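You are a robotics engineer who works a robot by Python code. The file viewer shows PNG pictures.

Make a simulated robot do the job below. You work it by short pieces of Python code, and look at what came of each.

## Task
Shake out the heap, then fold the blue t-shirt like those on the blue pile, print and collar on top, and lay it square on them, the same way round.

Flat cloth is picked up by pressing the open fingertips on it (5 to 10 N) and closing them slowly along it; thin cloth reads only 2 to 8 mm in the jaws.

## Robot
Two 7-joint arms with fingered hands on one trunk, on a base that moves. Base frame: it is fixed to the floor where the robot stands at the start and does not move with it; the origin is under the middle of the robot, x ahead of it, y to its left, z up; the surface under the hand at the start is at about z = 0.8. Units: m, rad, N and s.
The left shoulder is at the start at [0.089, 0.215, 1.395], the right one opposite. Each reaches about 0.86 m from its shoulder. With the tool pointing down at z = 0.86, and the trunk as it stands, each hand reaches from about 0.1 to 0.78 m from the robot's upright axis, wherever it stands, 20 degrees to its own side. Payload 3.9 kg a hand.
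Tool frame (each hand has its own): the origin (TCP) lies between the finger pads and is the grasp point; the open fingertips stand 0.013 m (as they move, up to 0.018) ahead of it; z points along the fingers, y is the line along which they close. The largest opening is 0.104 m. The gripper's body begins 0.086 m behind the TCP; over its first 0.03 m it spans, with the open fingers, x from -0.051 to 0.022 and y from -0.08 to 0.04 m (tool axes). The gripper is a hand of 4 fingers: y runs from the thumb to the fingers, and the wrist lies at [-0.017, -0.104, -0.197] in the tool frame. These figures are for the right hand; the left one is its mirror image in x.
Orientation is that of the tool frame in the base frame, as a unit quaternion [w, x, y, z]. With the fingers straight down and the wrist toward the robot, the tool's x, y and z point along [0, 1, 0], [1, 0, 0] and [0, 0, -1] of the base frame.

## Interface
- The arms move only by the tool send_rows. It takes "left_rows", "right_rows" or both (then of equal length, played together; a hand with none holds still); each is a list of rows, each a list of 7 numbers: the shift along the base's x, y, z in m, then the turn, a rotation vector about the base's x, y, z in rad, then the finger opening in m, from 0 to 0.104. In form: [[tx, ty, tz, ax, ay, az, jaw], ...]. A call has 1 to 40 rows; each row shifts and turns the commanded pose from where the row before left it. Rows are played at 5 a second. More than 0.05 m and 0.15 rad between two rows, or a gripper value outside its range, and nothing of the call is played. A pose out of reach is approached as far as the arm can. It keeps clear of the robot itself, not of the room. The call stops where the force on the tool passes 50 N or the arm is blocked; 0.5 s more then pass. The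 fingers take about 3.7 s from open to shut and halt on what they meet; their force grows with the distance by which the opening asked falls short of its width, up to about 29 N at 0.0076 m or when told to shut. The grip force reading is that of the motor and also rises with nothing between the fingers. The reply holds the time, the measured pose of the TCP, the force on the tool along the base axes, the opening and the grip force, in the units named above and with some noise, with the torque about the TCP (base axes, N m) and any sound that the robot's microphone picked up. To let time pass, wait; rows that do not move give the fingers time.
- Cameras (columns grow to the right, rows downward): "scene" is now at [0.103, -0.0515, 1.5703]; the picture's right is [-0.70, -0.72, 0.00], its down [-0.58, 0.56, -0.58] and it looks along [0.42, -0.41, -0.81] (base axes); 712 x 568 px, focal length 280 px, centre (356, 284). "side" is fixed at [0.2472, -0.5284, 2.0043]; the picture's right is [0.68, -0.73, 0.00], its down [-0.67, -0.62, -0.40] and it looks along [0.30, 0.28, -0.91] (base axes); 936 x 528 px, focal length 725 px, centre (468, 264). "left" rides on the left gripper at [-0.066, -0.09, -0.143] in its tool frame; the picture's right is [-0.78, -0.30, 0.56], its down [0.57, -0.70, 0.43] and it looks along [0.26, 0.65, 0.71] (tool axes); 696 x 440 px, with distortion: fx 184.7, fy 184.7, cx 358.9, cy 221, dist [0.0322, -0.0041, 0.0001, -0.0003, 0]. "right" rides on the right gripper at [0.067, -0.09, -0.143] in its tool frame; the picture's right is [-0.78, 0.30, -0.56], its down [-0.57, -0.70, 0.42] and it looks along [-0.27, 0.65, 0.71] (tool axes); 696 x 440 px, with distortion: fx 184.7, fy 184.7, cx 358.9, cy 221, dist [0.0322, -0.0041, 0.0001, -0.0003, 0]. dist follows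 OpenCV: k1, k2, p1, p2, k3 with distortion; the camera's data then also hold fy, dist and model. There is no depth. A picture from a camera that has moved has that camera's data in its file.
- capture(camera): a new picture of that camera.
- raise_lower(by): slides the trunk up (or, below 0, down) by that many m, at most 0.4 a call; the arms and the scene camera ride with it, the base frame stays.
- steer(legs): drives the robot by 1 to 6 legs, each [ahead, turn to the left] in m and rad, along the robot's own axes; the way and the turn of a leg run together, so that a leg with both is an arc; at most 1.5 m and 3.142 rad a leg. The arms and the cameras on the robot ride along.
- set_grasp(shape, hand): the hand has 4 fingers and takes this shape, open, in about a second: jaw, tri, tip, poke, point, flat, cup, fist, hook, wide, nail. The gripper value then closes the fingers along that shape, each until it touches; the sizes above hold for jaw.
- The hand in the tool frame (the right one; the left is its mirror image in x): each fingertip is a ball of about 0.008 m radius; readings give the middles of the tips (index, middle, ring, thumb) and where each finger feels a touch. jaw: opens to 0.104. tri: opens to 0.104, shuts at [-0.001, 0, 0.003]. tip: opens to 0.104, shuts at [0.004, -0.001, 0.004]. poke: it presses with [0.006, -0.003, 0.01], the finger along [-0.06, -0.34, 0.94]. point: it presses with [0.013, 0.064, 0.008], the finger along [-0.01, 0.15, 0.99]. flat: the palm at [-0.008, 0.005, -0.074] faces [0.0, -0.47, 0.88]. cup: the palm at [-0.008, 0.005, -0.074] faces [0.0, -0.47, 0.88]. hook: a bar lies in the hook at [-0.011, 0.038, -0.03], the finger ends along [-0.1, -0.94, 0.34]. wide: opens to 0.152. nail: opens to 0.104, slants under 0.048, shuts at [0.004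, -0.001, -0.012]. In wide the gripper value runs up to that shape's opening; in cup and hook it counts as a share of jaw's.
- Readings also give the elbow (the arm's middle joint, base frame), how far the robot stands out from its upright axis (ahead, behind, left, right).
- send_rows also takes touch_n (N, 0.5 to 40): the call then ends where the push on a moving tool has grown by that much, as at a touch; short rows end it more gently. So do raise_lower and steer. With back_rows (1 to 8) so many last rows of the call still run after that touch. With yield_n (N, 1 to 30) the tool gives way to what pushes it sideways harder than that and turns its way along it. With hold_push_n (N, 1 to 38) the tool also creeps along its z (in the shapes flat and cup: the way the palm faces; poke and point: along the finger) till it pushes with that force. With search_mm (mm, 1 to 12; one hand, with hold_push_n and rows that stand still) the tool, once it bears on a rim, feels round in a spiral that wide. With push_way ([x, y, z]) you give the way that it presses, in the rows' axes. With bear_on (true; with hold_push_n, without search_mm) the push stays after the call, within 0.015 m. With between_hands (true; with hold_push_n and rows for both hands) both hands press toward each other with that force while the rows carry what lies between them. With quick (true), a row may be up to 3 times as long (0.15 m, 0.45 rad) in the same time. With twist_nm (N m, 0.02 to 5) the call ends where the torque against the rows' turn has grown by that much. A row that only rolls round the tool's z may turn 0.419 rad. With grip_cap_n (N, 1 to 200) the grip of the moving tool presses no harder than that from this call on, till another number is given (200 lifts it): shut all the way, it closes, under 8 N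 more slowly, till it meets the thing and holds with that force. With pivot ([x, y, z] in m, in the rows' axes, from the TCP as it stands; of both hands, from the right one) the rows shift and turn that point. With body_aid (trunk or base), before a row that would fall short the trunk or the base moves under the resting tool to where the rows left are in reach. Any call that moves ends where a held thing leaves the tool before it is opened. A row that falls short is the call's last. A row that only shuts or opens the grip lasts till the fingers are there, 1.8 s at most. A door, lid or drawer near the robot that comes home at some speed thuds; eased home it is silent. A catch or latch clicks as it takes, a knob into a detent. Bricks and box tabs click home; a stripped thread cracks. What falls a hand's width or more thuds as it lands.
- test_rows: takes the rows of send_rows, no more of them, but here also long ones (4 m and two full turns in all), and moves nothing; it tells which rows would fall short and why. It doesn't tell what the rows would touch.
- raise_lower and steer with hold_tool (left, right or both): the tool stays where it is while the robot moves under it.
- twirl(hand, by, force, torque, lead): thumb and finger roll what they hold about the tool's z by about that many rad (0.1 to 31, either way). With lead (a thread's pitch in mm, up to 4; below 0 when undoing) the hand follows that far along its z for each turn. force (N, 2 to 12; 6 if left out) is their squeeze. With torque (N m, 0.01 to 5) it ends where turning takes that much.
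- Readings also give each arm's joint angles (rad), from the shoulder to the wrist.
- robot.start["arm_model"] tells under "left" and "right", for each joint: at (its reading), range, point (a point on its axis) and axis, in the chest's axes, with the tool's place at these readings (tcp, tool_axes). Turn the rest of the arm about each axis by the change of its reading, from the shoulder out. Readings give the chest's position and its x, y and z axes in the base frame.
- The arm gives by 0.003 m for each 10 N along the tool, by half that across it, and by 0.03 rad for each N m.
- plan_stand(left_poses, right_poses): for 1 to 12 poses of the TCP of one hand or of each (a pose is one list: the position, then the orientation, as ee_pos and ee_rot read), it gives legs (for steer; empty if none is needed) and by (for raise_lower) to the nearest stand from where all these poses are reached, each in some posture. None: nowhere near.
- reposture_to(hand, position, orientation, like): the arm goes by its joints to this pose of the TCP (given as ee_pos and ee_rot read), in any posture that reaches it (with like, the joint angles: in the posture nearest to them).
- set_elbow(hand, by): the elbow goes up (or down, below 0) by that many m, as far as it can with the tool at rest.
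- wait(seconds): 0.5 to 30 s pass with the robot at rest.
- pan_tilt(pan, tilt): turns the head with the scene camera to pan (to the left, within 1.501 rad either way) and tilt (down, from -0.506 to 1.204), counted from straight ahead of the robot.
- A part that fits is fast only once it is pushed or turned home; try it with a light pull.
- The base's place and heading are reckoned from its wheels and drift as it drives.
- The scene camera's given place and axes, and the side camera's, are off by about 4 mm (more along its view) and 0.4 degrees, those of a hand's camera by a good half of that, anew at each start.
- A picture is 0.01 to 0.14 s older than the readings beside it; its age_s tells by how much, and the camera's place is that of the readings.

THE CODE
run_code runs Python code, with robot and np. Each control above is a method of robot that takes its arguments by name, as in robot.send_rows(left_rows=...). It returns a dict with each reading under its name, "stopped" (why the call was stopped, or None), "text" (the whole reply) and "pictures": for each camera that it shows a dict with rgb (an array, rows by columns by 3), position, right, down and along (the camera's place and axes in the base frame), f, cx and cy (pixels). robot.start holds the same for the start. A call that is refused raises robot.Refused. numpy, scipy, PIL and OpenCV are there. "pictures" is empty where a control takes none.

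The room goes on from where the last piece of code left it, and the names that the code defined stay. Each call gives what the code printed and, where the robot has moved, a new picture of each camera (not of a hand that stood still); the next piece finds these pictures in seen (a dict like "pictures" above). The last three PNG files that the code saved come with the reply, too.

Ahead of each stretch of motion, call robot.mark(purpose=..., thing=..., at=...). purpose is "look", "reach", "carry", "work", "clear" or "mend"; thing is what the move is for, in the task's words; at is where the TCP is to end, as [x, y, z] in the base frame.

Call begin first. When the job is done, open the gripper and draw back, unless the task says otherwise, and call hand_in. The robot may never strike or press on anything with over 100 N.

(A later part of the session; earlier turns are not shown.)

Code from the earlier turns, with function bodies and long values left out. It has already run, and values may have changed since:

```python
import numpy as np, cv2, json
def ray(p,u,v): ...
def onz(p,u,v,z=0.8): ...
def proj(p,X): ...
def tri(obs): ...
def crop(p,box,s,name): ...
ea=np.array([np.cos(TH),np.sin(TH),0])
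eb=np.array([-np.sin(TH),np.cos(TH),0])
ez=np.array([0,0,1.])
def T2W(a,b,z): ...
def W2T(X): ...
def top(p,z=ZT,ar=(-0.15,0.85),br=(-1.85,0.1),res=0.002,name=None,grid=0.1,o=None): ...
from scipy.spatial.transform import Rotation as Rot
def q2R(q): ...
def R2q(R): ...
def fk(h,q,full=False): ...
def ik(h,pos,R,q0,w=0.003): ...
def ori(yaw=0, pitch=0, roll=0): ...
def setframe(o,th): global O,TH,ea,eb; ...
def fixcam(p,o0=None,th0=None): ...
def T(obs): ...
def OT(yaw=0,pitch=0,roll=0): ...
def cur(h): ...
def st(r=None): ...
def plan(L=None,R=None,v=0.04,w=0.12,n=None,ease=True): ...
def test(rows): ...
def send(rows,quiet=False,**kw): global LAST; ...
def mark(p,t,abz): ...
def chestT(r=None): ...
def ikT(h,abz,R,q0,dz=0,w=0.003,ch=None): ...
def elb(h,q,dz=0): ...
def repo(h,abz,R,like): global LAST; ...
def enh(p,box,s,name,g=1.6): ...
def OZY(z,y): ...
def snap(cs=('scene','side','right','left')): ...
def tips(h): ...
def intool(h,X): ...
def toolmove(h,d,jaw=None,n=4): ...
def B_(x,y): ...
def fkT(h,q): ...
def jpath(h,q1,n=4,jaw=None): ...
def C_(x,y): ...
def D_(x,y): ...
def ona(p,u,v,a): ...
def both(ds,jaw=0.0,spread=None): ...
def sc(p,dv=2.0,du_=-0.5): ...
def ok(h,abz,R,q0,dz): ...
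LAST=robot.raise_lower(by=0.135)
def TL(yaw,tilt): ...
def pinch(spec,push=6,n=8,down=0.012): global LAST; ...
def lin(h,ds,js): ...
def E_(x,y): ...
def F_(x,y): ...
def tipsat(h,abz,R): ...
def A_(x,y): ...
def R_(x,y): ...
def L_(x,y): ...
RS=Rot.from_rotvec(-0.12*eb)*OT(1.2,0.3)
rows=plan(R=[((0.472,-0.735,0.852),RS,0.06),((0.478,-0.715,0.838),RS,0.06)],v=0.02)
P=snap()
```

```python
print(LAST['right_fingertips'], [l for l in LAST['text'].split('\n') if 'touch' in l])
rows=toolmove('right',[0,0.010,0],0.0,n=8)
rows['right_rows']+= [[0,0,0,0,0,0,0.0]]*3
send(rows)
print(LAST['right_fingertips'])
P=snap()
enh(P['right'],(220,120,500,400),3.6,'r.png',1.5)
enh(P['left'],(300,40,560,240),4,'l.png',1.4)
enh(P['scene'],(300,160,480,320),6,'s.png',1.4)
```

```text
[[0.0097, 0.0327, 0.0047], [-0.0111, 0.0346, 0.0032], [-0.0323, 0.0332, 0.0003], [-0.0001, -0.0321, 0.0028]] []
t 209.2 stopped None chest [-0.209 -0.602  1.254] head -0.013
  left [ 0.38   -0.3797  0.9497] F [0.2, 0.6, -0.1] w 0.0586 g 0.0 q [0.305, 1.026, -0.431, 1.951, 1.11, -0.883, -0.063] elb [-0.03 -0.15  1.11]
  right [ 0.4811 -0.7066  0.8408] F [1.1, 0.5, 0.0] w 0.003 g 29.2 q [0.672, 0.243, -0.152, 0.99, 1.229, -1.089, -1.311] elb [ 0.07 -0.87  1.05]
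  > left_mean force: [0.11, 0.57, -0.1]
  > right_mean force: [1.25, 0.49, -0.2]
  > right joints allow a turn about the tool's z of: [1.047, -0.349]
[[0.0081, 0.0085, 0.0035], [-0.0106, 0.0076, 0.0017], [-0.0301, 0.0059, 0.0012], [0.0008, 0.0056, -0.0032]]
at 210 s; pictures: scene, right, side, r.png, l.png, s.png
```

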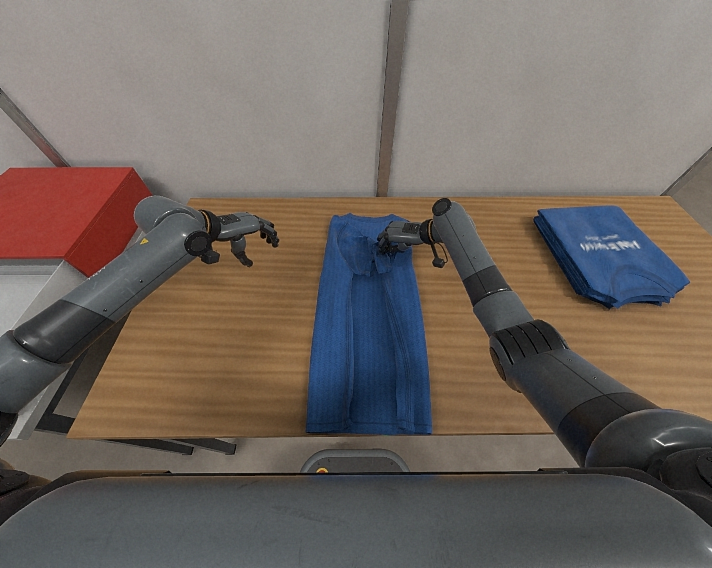

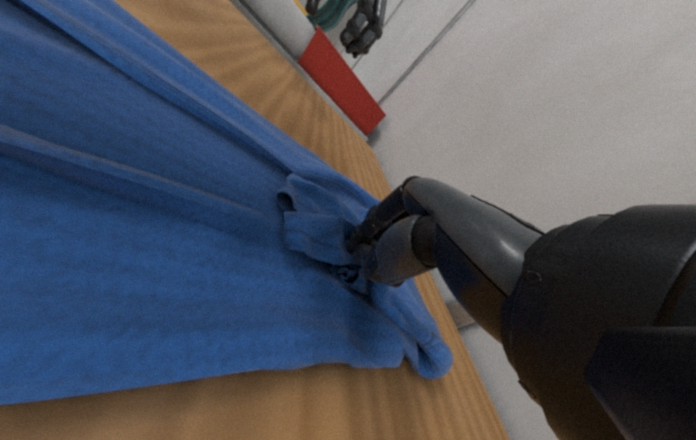

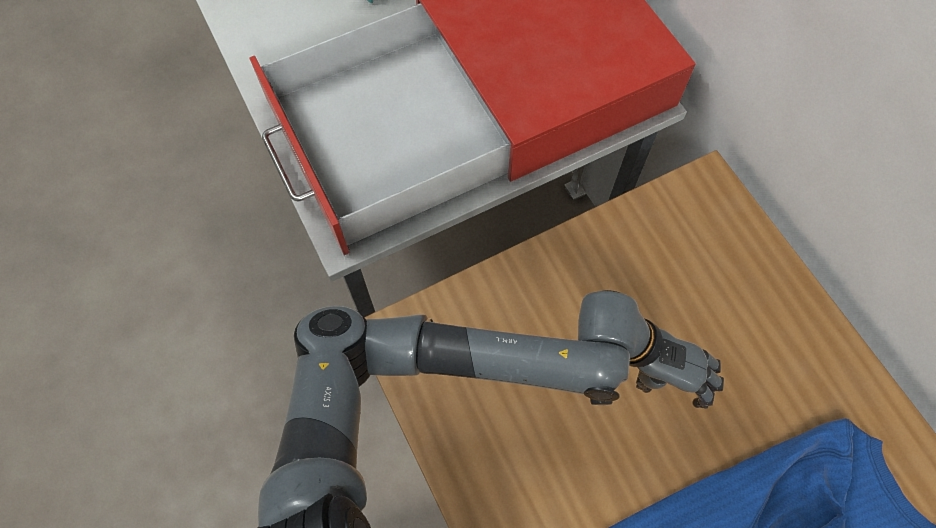

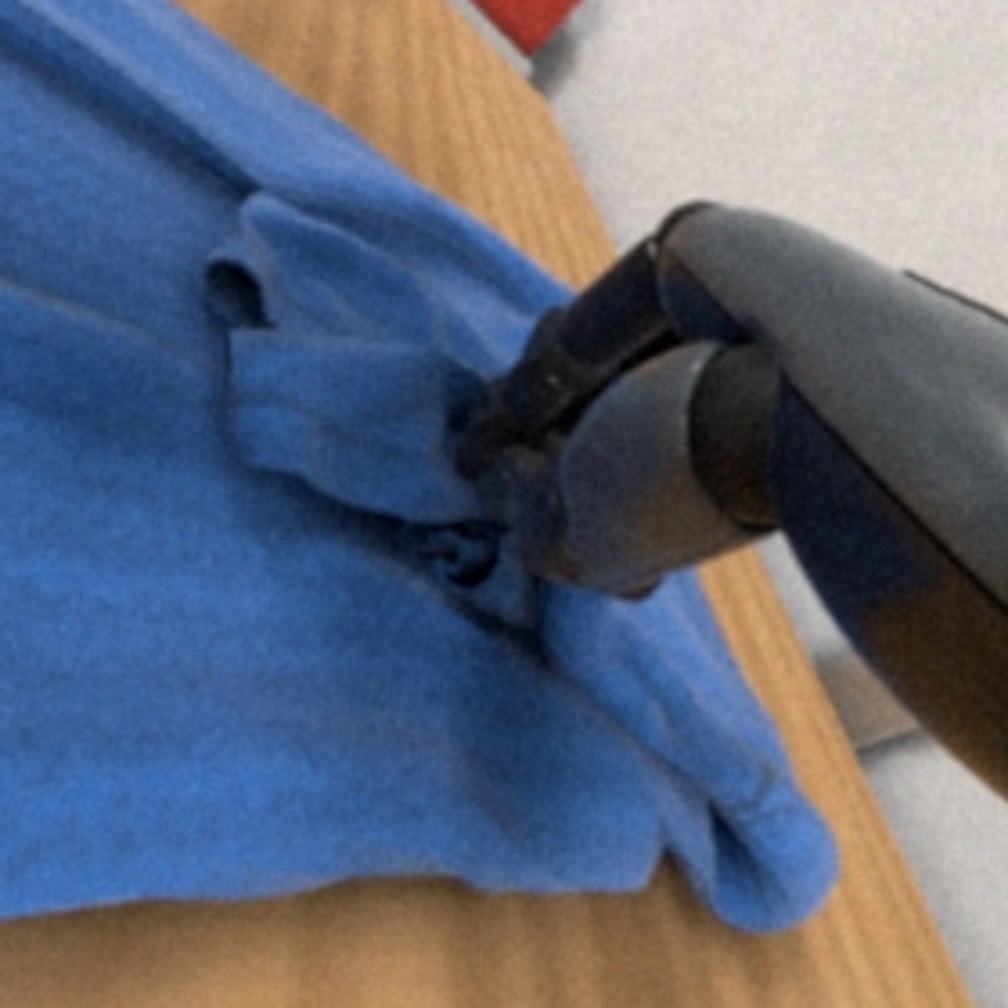

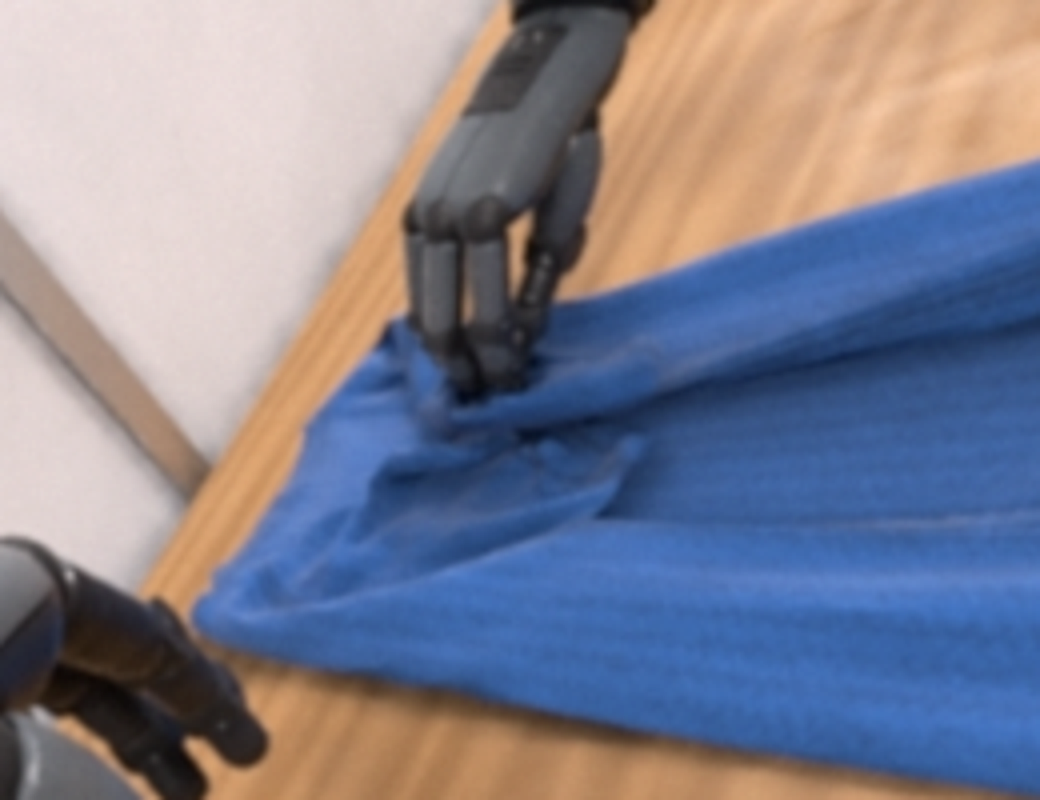

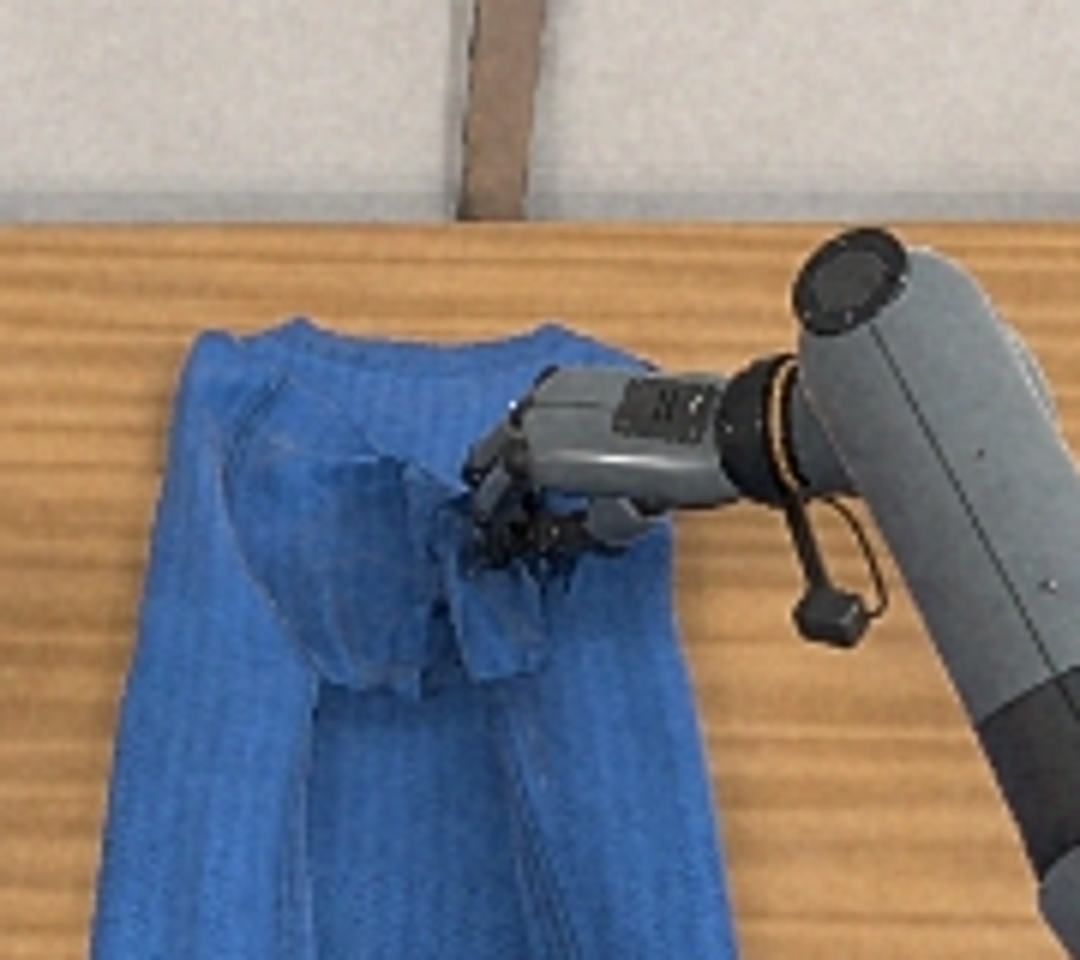

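```python
pr=P['right'];ph=dict(pr);ph['position']=np.array(pr['position'])+T2W(0.4684,-0.7446,0.8854)-cur('right')[0]
s=sc(P['scene'])
print('roll',T([(pr,346.4,274.2),(ph,322.9,259.6)]))
print('lowcorner',T([(pr,368.6,295),(ph,347.9,279.6)]))
print('band near',T([(pr,286.7,247.8),(ph,277,242)]),T([(pr,286.7,247.8),(s,391.3,270)]))
print('band left',T([(pr,283.9,212.2),(ph,275.8,217)]),T([(pr,283.9,212.2),(s,378.3,273.3)]))
print('roll scene',T([(pr,346.4,274.2),(s,392.5,258.3)]))
print(np.round([W2T(t) for t in tips('right')],4))
print(proj(pr,tips('right')), proj(s,tips('right')), proj(P['left'],tips('right')))
# average several frames for less noise
def avg(c,n=6):
    ps=[robot.capture(camera=c)['pictures'][c] for _ in range(n)]
    q=dict(ps[0]);q['rgb']=np.mean([p['rgb'].astype(float) for p in ps],0).astype(np.uint8);return q
A={c:avg(c) for c in ('scene','right','left')}
enh(A['right'],(260,160,420,320),6.4,'r.png',2.2)
enh(A['left'],(380,100,500,190),9,'l.png',1.7)
enh(A['scene'],(350,210,430,290),13,'s.png',1.8)
```

```text
roll (array([ 0.453, -0.734,  0.853]), [array([ 1.3, -2.2]), array([-1. ,  1.6])])
lowcorner (array([ 0.53 , -0.719,  0.812]), [array([ 1.2, -1.9]), array([-1. ,  1.5])])
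band near (array([ 0.405, -0.728,  0.85 ]), [array([ 0.5, -0.8]), array([-0.4,  0.5])]) (array([ 0.416, -0.712,  0.829]), [array([ 0.5, -0.1]), array([0. , 0.1])])
band left (array([ 0.406, -0.683,  0.835]), [array([-0.2, -0.3]), array([0.1, 0.2])]) (array([ 0.409, -0.674,  0.826]), [array([-1.8,  0.2]), array([-0.1, -0.5])])
roll scene (array([ 0.467, -0.72 ,  0.83 ]), [array([-6.6, -0.1]), array([ 0.3, -2. ])])
[[ 0.4769 -0.6951  0.8394]
 [ 0.4936 -0.7031  0.843 ]
 [ 0.511  -0.7117  0.8453]
 [ 0.4813 -0.7021  0.8456]]
[[350.83475205 248.93129806]
 [366.03002794 258.88510466]
 [380.3628738  269.92754214]
 [359.42535023 253.11318514]] [[384.29175926 251.84567575]
 [386.67783817 246.85399778]
 [389.17364123 242.0766131 ]
 [386.74514839 249.30544399]] [[426.59234658 136.4213654 ]
 [420.32376841 134.21496079]
 [414.46703693 132.50323646]
 [424.85084046 132.23861528]]
at 210 s; pictures: r.png, l.png, s.png
```

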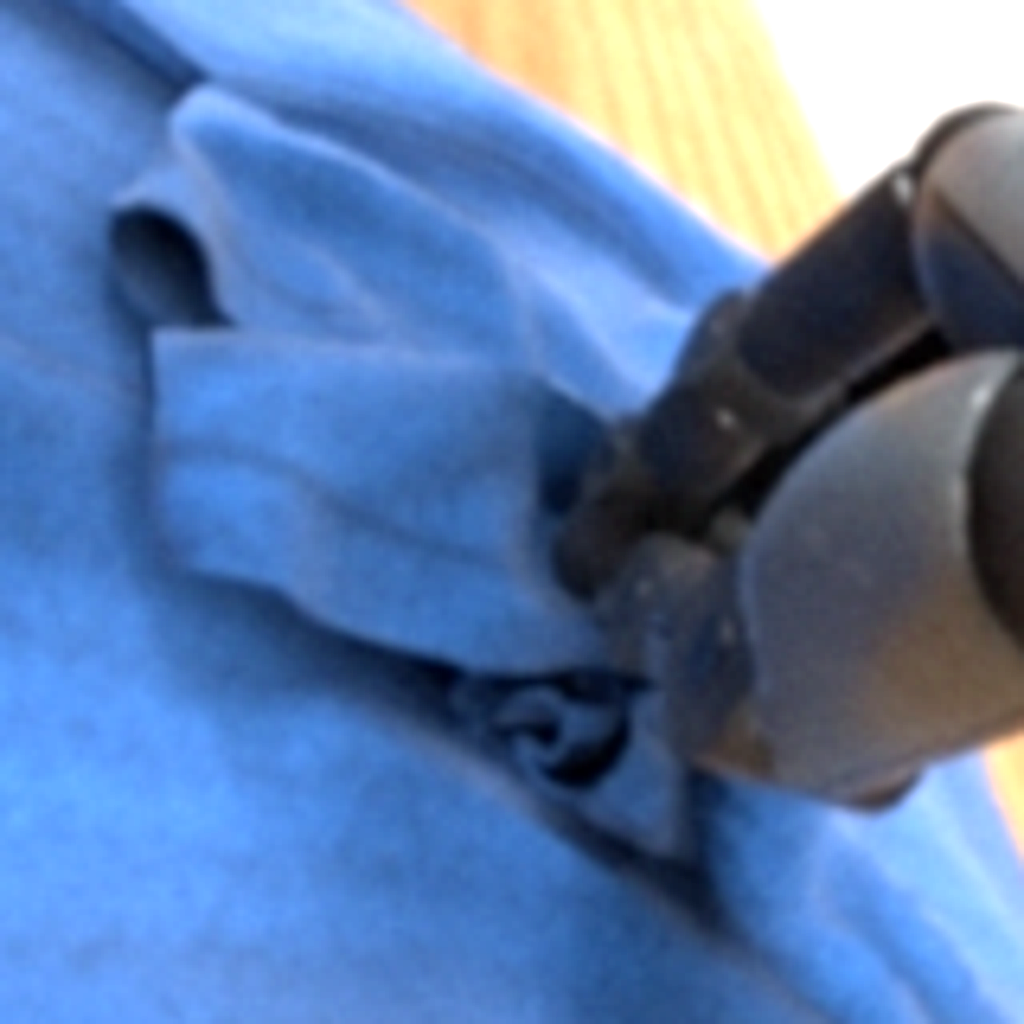

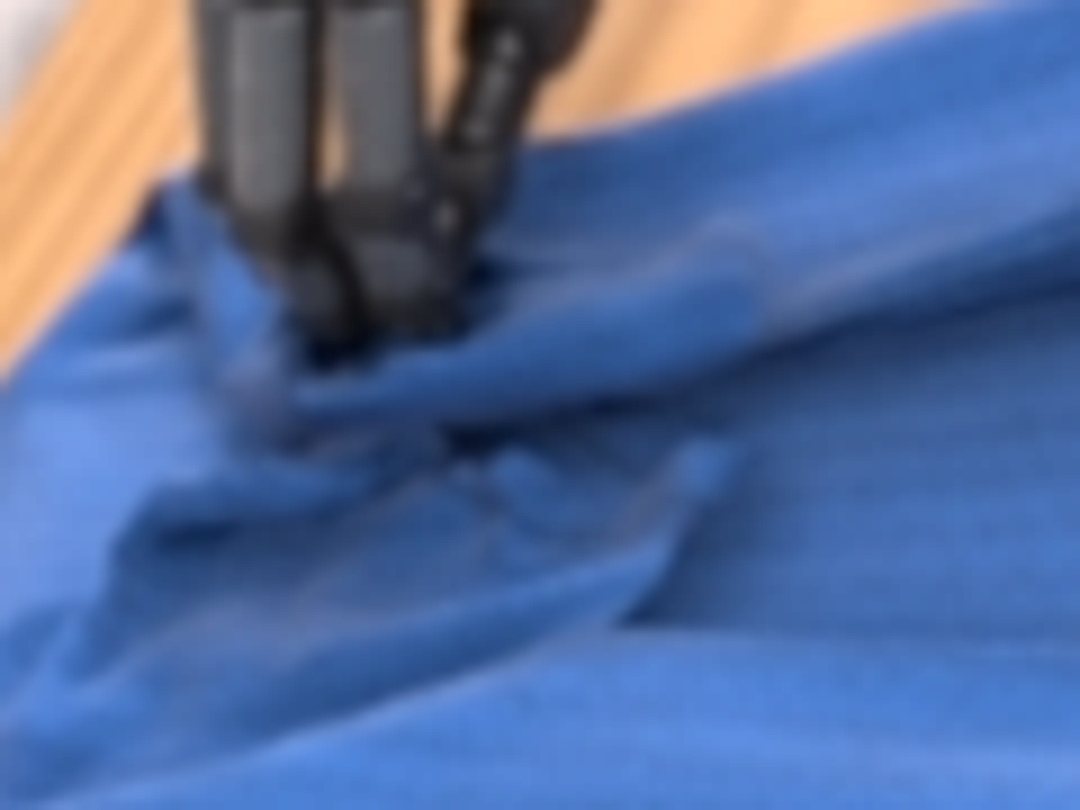

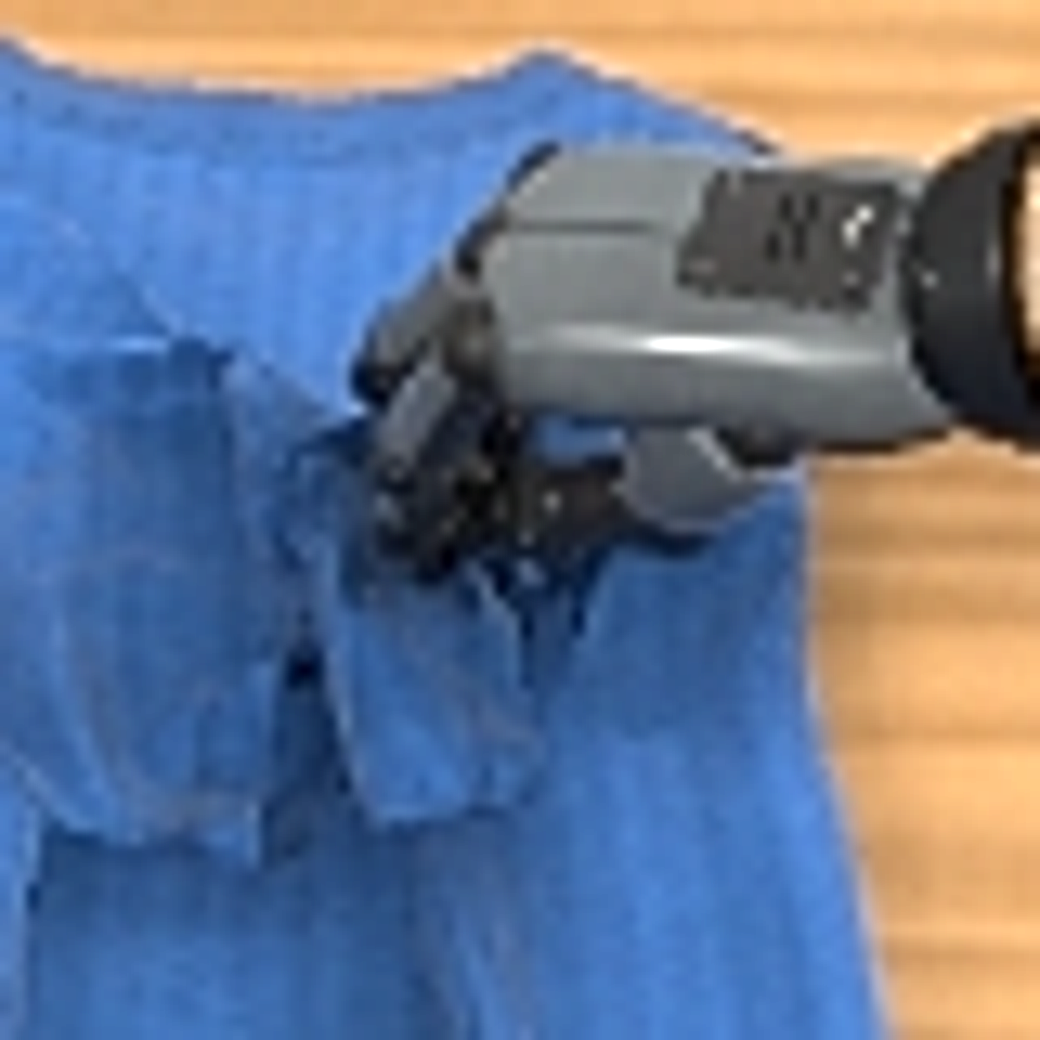

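```python
RS2=Rot.from_rotvec(0.17*ea)*RS
print(np.round(RS2.as_matrix().T@np.c_[ea,eb,ez],3))
def tipsJ(abz,R,j):
    hh=j/2+0.008
    t=np.array([[0.010,hh,0.004],[-0.011,hh,0.004],[-0.032,hh,0],[0,-hh,0.003]])
    return np.round([W2T(T2W(*abz)+R.apply(x)) for x in t],4)
print(tipsJ((0.472,-0.716,0.840),RS2,0.056))
print(tipsJ((0.474,-0.683,0.840),RS2,0.056))
rows=plan(R=[((0.476,-0.716,0.852),RS2,0.04),((0.472,-0.718,0.848),RS2,0.056),((0.472,-0.716,0.840),RS2,0.056),((0.474,-0.686,0.840),RS2,0.056)],v=0.008,w=0.04,ease=False)
test(rows)
```

```text
[[-0.925  0.376 -0.049]
 [ 0.308  0.821  0.481]
 [ 0.221  0.43  -0.876]]
[[ 0.4747 -0.681   0.8533]
 [ 0.4942 -0.6889  0.8543]
 [ 0.5127 -0.6985  0.8589]
 [ 0.4616 -0.7443  0.8201]]
[[ 0.4767 -0.648   0.8533]
 [ 0.4962 -0.6559  0.8543]
 [ 0.5147 -0.6655  0.8589]
 [ 0.4636 -0.7113  0.8201]]
test 10 every row is in reach
right fingertips at the last pose, as now bent (base frame): [[0.653, -0.874, 0.841], [0.666, -0.887, 0.842], [0.678, -0.902, 0.843], [0.654, -0.883, 0.846]]
at 210 s; pictures: scene, side
```

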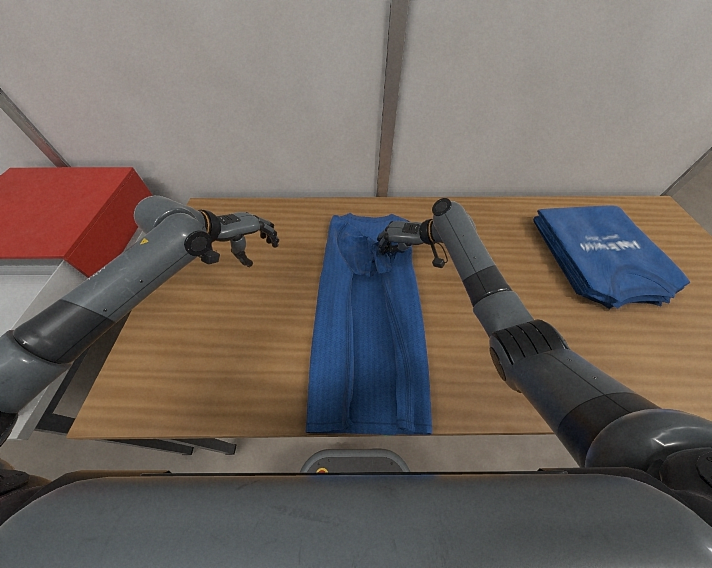

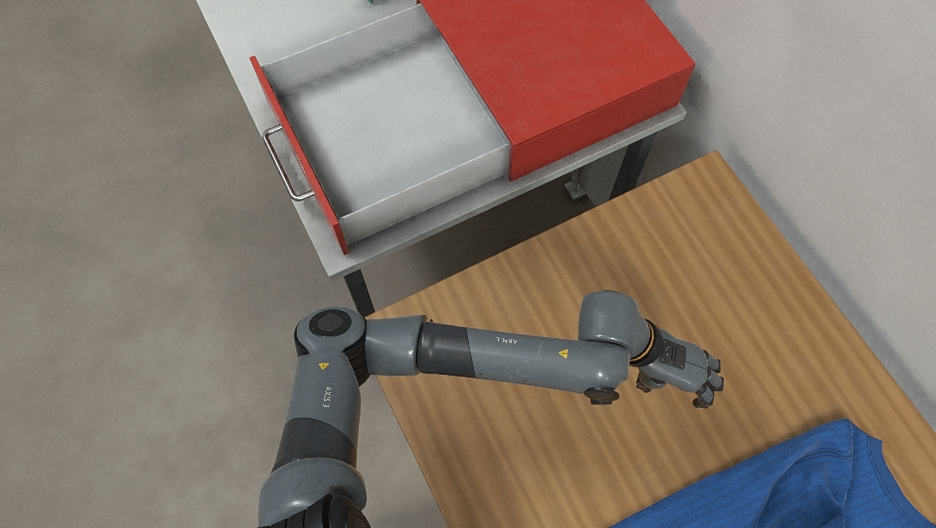

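```python
mark('mend','blue t-shirt right sleeve',(0.480,-0.686,0.839))
rows=plan(R=[((0.480,-0.716,0.852),RS2,0.04),((0.478,-0.720,0.848),RS2,0.056),((0.478,-0.718,0.839),RS2,0.056),((0.480,-0.686,0.839),RS2,0.056)],v=0.007,w=0.035,ease=False)
send(rows)
print(np.round([W2T(t) for t in tips('right')],4))
A={c:avg(c,4) for c in ('scene','right','left')}
enh(A['right'],(240,160,440,360),5,'r.png',2.0)
enh(A['left'],(380,100,500,190),9,'l.png',1.7)
enh(A['scene'],(330,200,440,300),10,'s.png',1.8)
```

```text
t 212.4 stopped None chest [-0.21  -0.602  1.254] head -0.013
  left [ 0.3796 -0.3797  0.9498] F [0.3, 0.7, -0.1] w 0.0586 g 0.1 q [0.305, 1.026, -0.431, 1.951, 1.11, -0.883, -0.063] elb [-0.03 -0.15  1.11]
  right [ 0.4804 -0.6874  0.8421] F [1.2, -1.3, 4.1] w 0.0556 g 0.0 q [0.709, 0.208, -0.059, 0.857, 1.377, -1.108, -1.436] elb [ 0.08 -0.86  1.06]
  > right joints allow a turn about the tool's z of: [1.047, -0.175]
[[ 0.4829 -0.6529  0.8554]
 [ 0.5017 -0.6614  0.8559]
 [ 0.522  -0.6693  0.8603]
 [ 0.4696 -0.717   0.8216]]
at 213 s; pictures: scene, right, side, r.png, l.png, s.png
```

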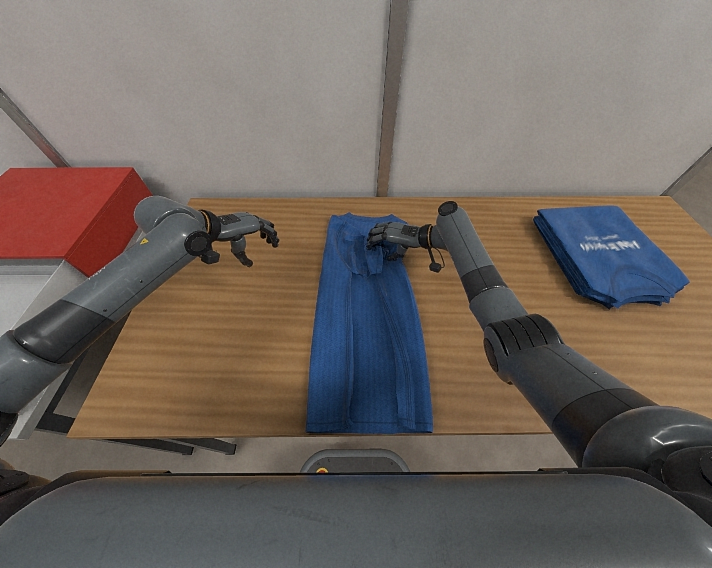

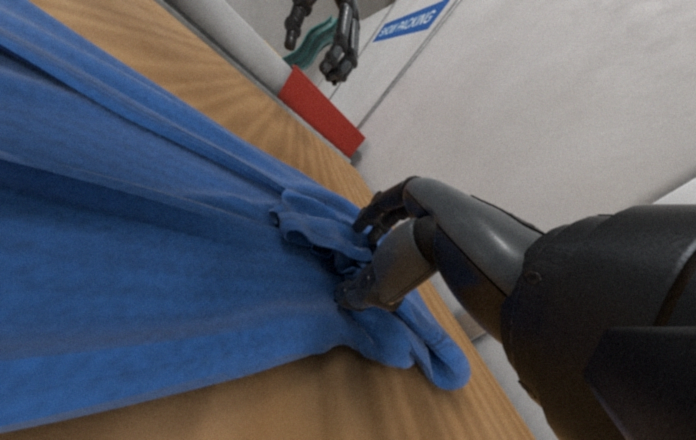

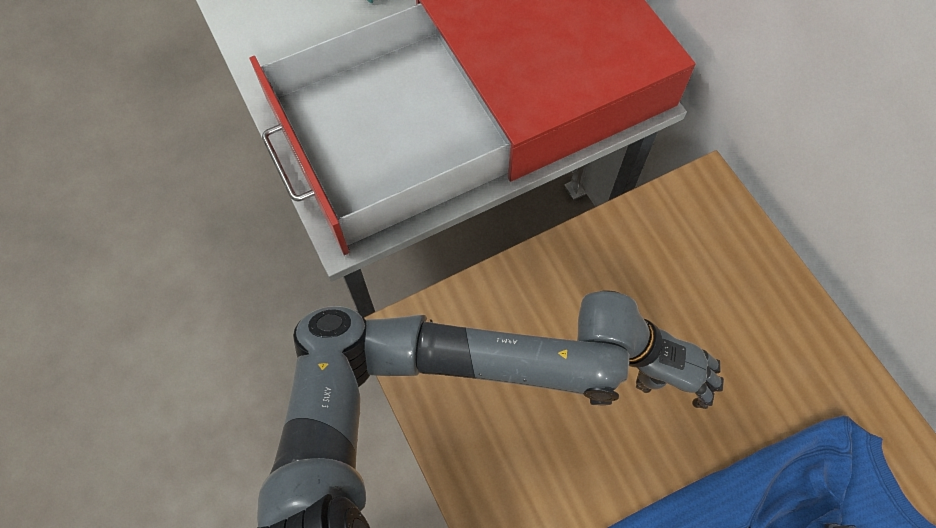

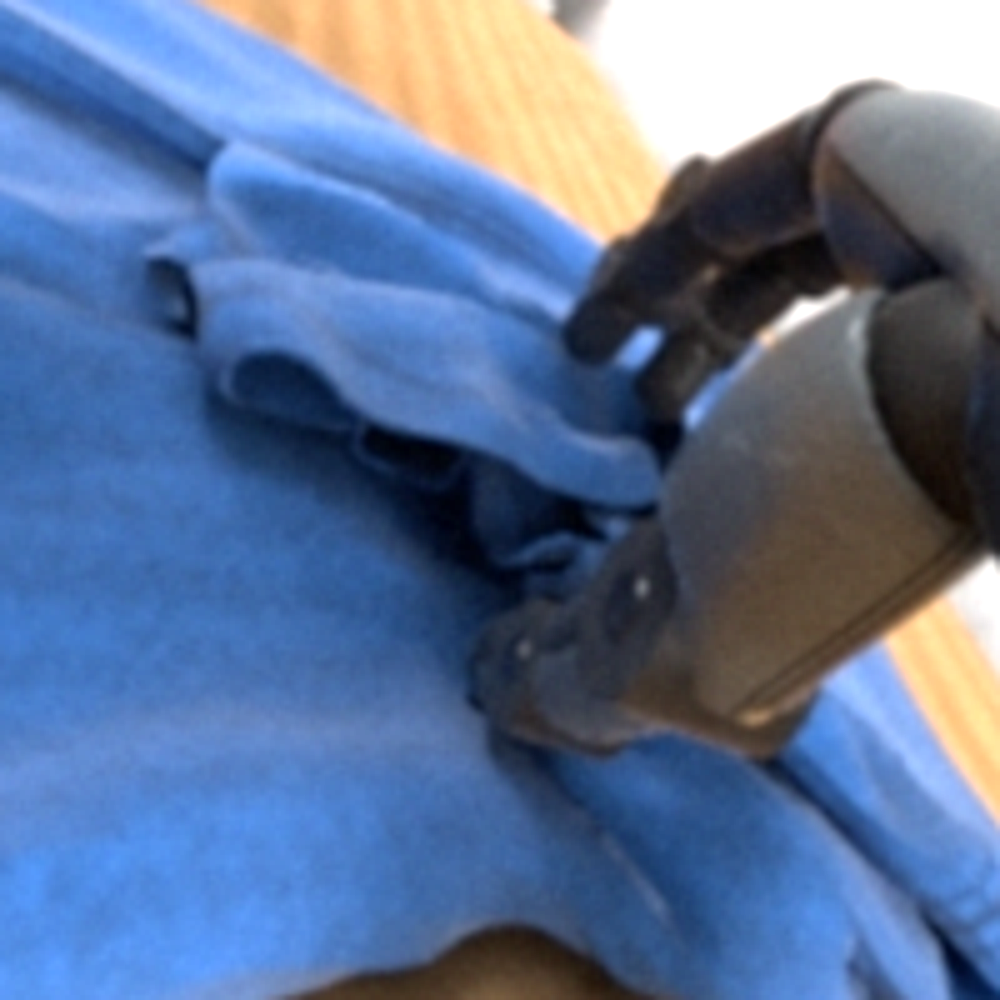

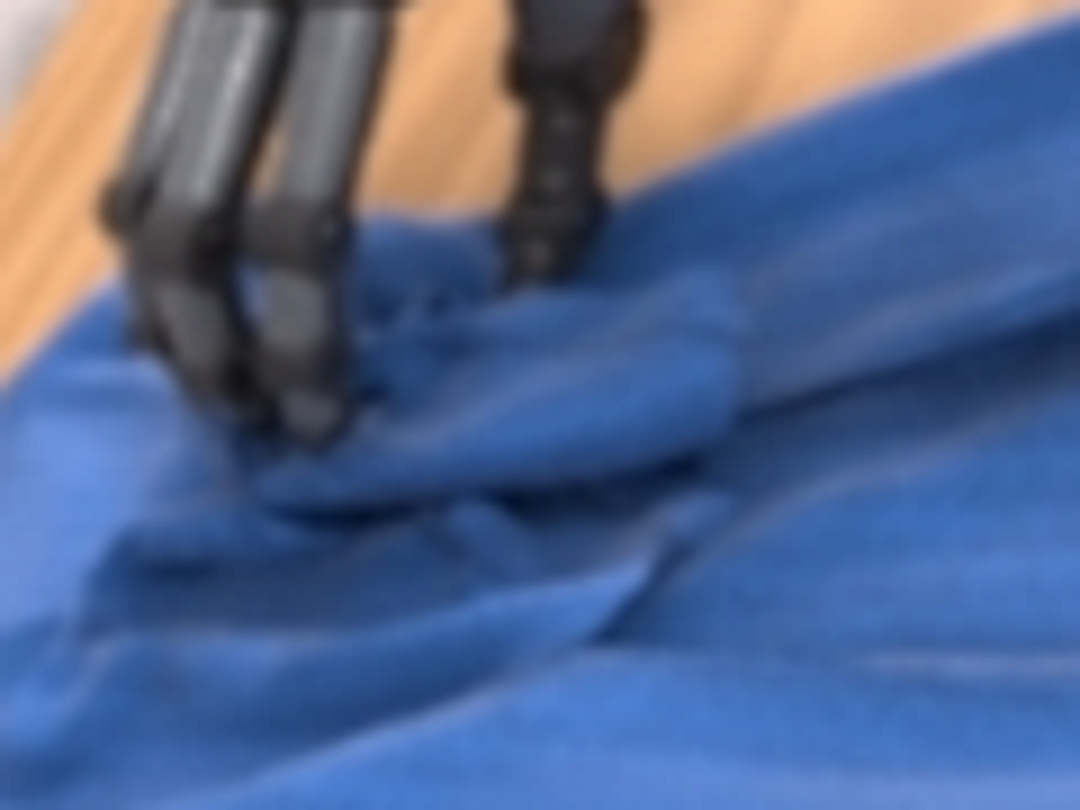

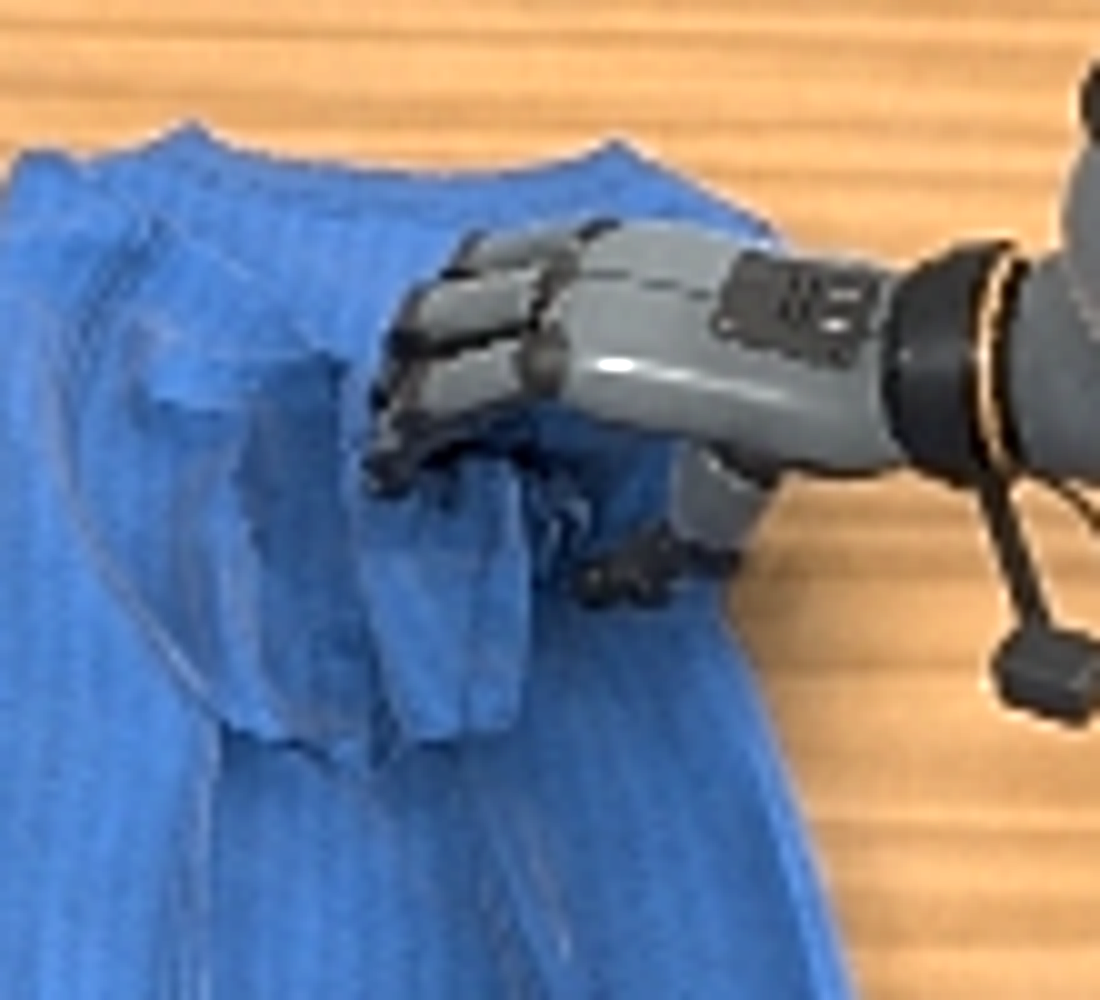

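```python
rows=lin('right',[(-0.0005,-0.009,0)]*4+[(0,0,0.004),(0,0,0.004)],[0.056]*6)
send({'right_rows':rows})
print(np.round([W2T(t) for t in tips('right')],4))
A={c:avg(c,4) for c in ('scene','right','left')}
enh(A['right'],(240,160,440,360),5,'r.png',2.0)
enh(A['left'],(380,100,500,190),9,'l.png',1.7)
enh(A['scene'],(330,200,440,300),10,'s.png',1.8)
```

```text
t 214.7 stopped None chest [-0.209 -0.602  1.254] head -0.013
  left [ 0.3797 -0.3797  0.9498] F [0.1, 0.5, -0.2] w 0.0586 g 0.0 q [0.304, 1.028, -0.431, 1.951, 1.11, -0.883, -0.063] elb [-0.03 -0.15  1.11]
  right [ 0.4774 -0.7224  0.8469] F [1.4, 0.6, -0.3] w 0.0572 g 0.2 q [0.689, 0.258, -0.026, 0.874, 1.403, -1.166, -1.45] elb [ 0.08 -0.87  1.06]
  > right joints allow a turn about the tool's z of: [1.222, -0.175]
[[ 0.48   -0.688   0.8603]
 [ 0.4987 -0.6964  0.8607]
 [ 0.519  -0.7044  0.865 ]
 [ 0.4654 -0.7546  0.8247]]
at 215 s; pictures: scene, right, side, r.png, l.png, s.png
```

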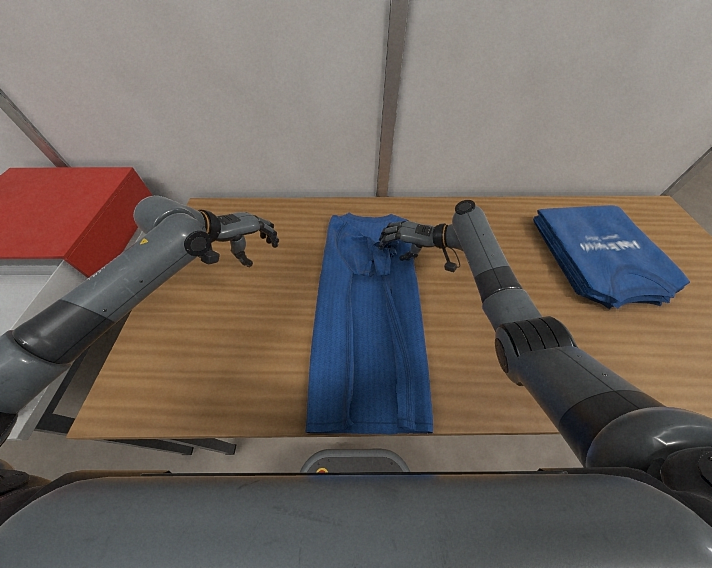

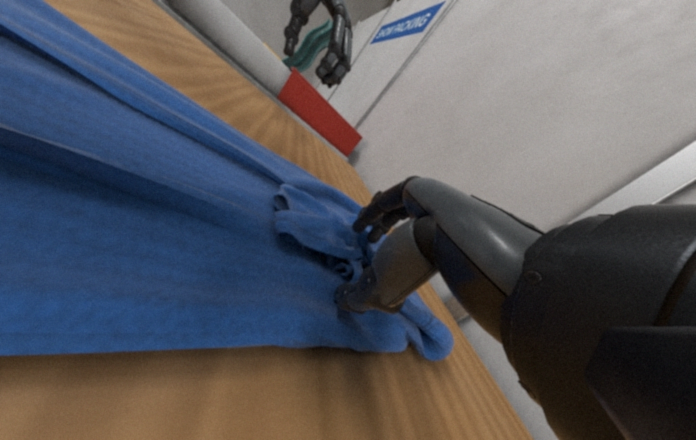

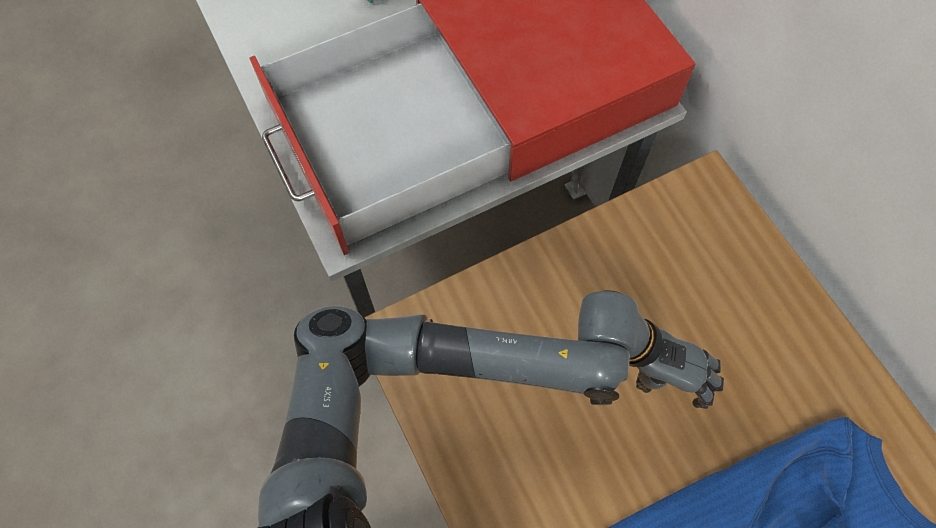

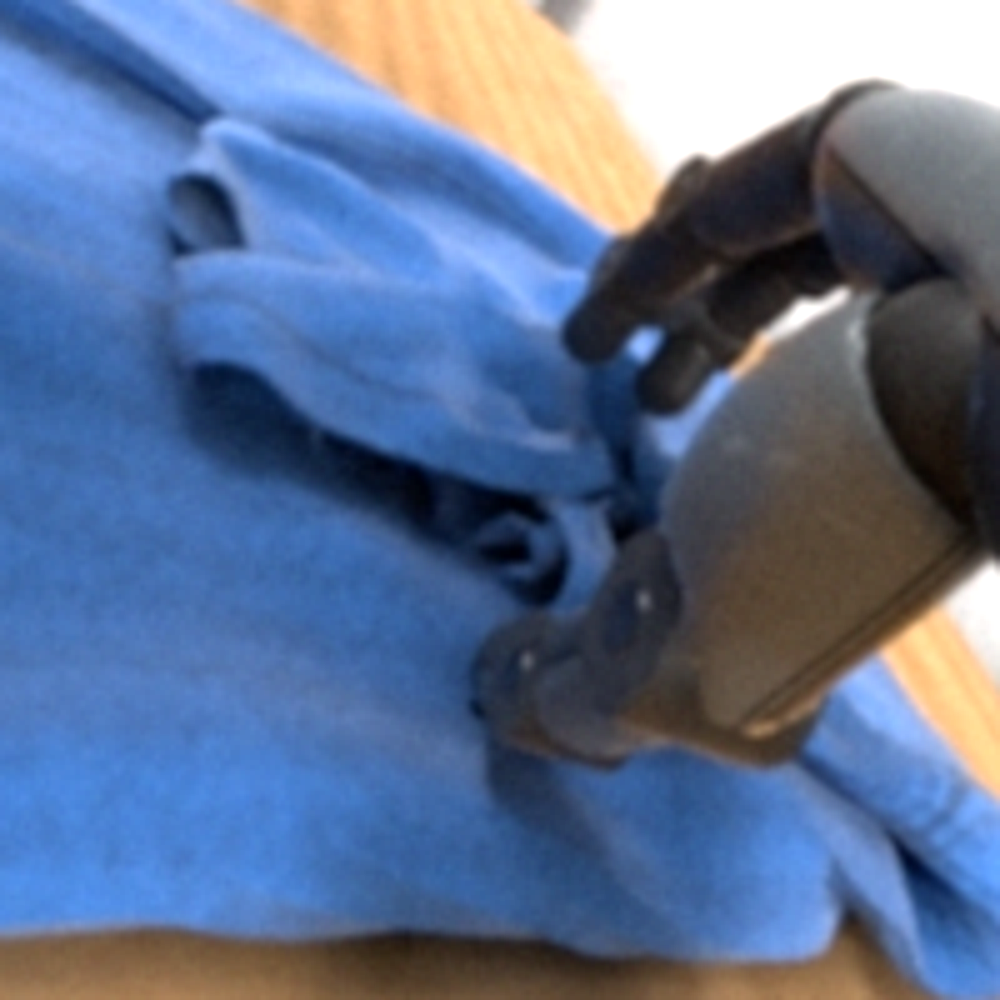

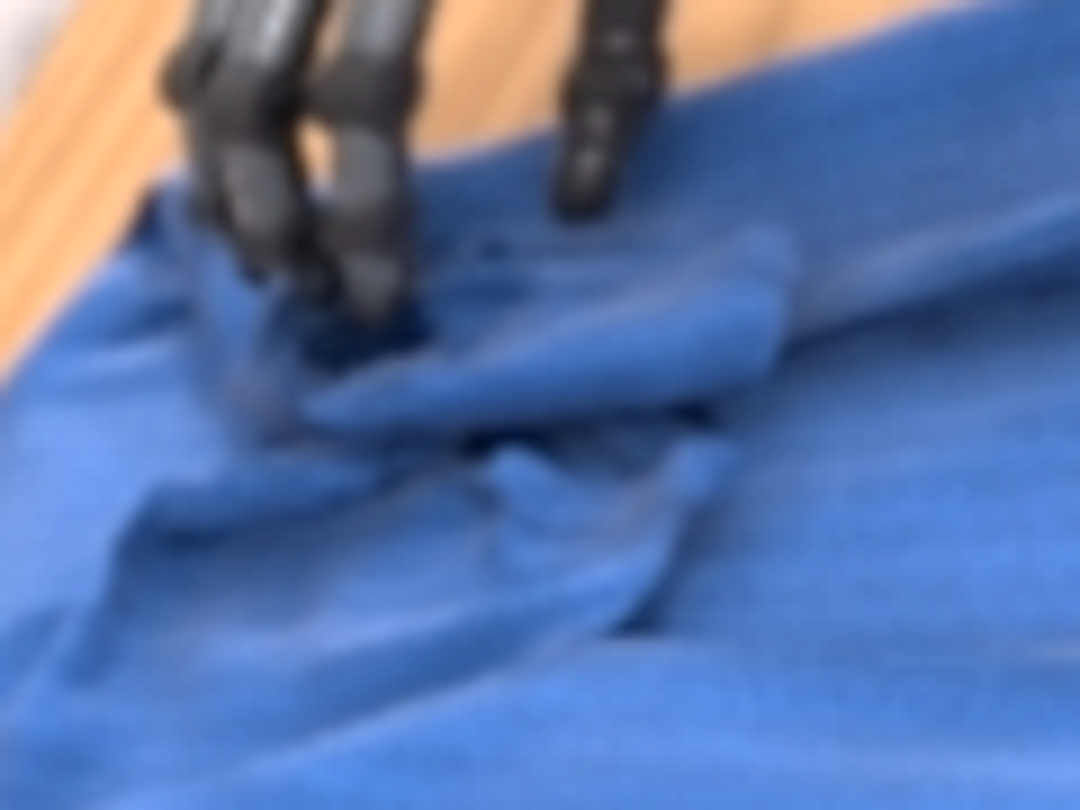

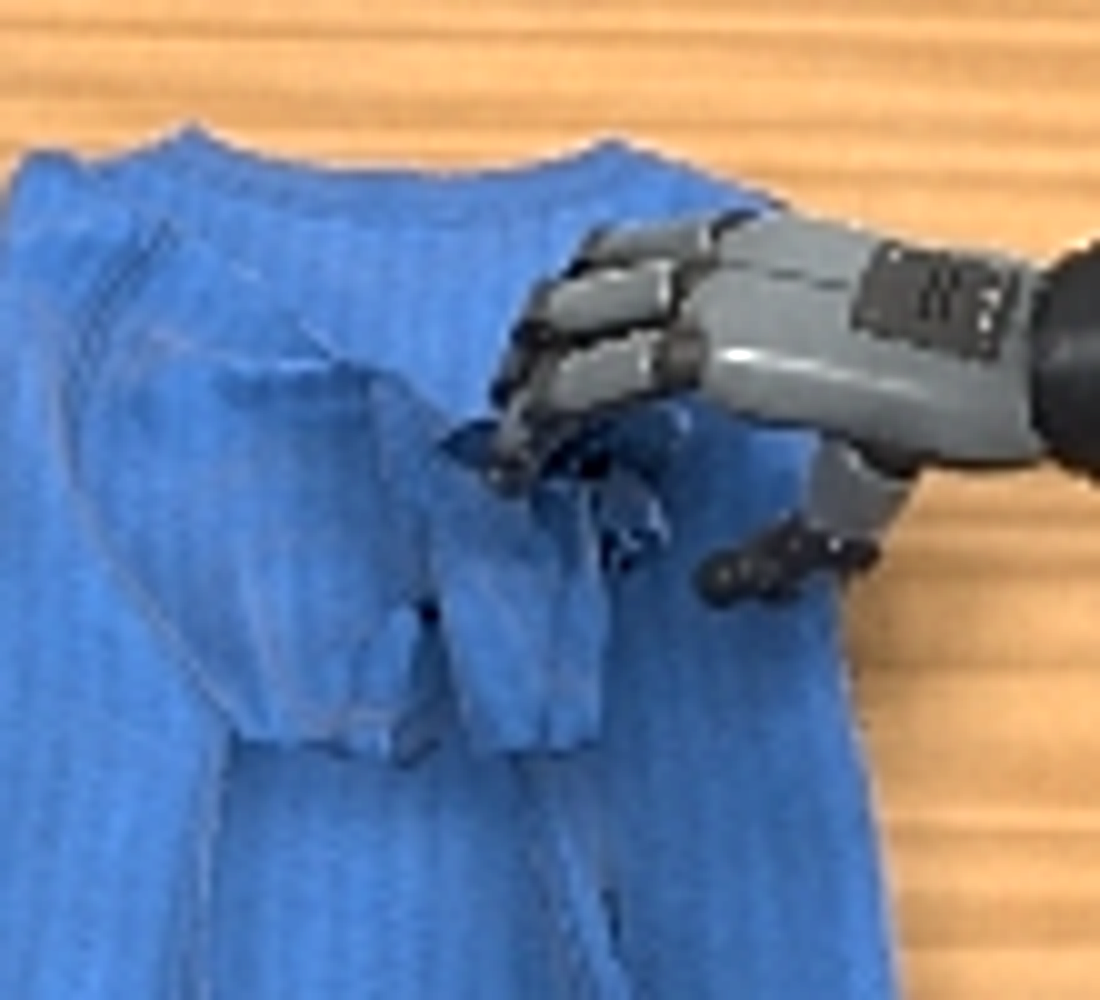

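```python
rows=lin('right',[(0.0,0.008,0.001)]+[(0.0,0.0095,0)]*4,[0.056]*5)
send({'right_rows':rows})
print(np.round([W2T(t) for t in tips('right')],4))
A={c:avg(c,4) for c in ('scene','right','left')}
enh(A['right'],(240,160,440,360),5,'r.png',2.0)
enh(A['left'],(380,100,500,190),9,'l.png',1.7)
enh(A['scene'],(330,200,440,300),10,'s.png',1.8)
```

```text
t 216.4 stopped None chest [-0.209 -0.602  1.254] head -0.013
  left [ 0.3796 -0.3795  0.9498] F [0.1, 0.6, -0.1] w 0.0586 g 0.1 q [0.304, 1.028, -0.431, 1.951, 1.11, -0.883, -0.063] elb [-0.03 -0.15  1.11]
  right [ 0.478  -0.6764  0.848 ] F [1.4, 0.7, -0.3] w 0.0554 g 0.1 q [0.686, 0.194, -0.068, 0.916, 1.353, -1.103, -1.391] elb [ 0.08 -0.86  1.05]
  > right joints allow a turn about the tool's z of: [1.047, -0.175]
[[ 0.4805 -0.642   0.8614]
 [ 0.4992 -0.6504  0.8617]
 [ 0.5196 -0.6584  0.866 ]
 [ 0.4669 -0.7055  0.8283]]
at 217 s; pictures: scene, right, side, r.png, l.png, s.png
```

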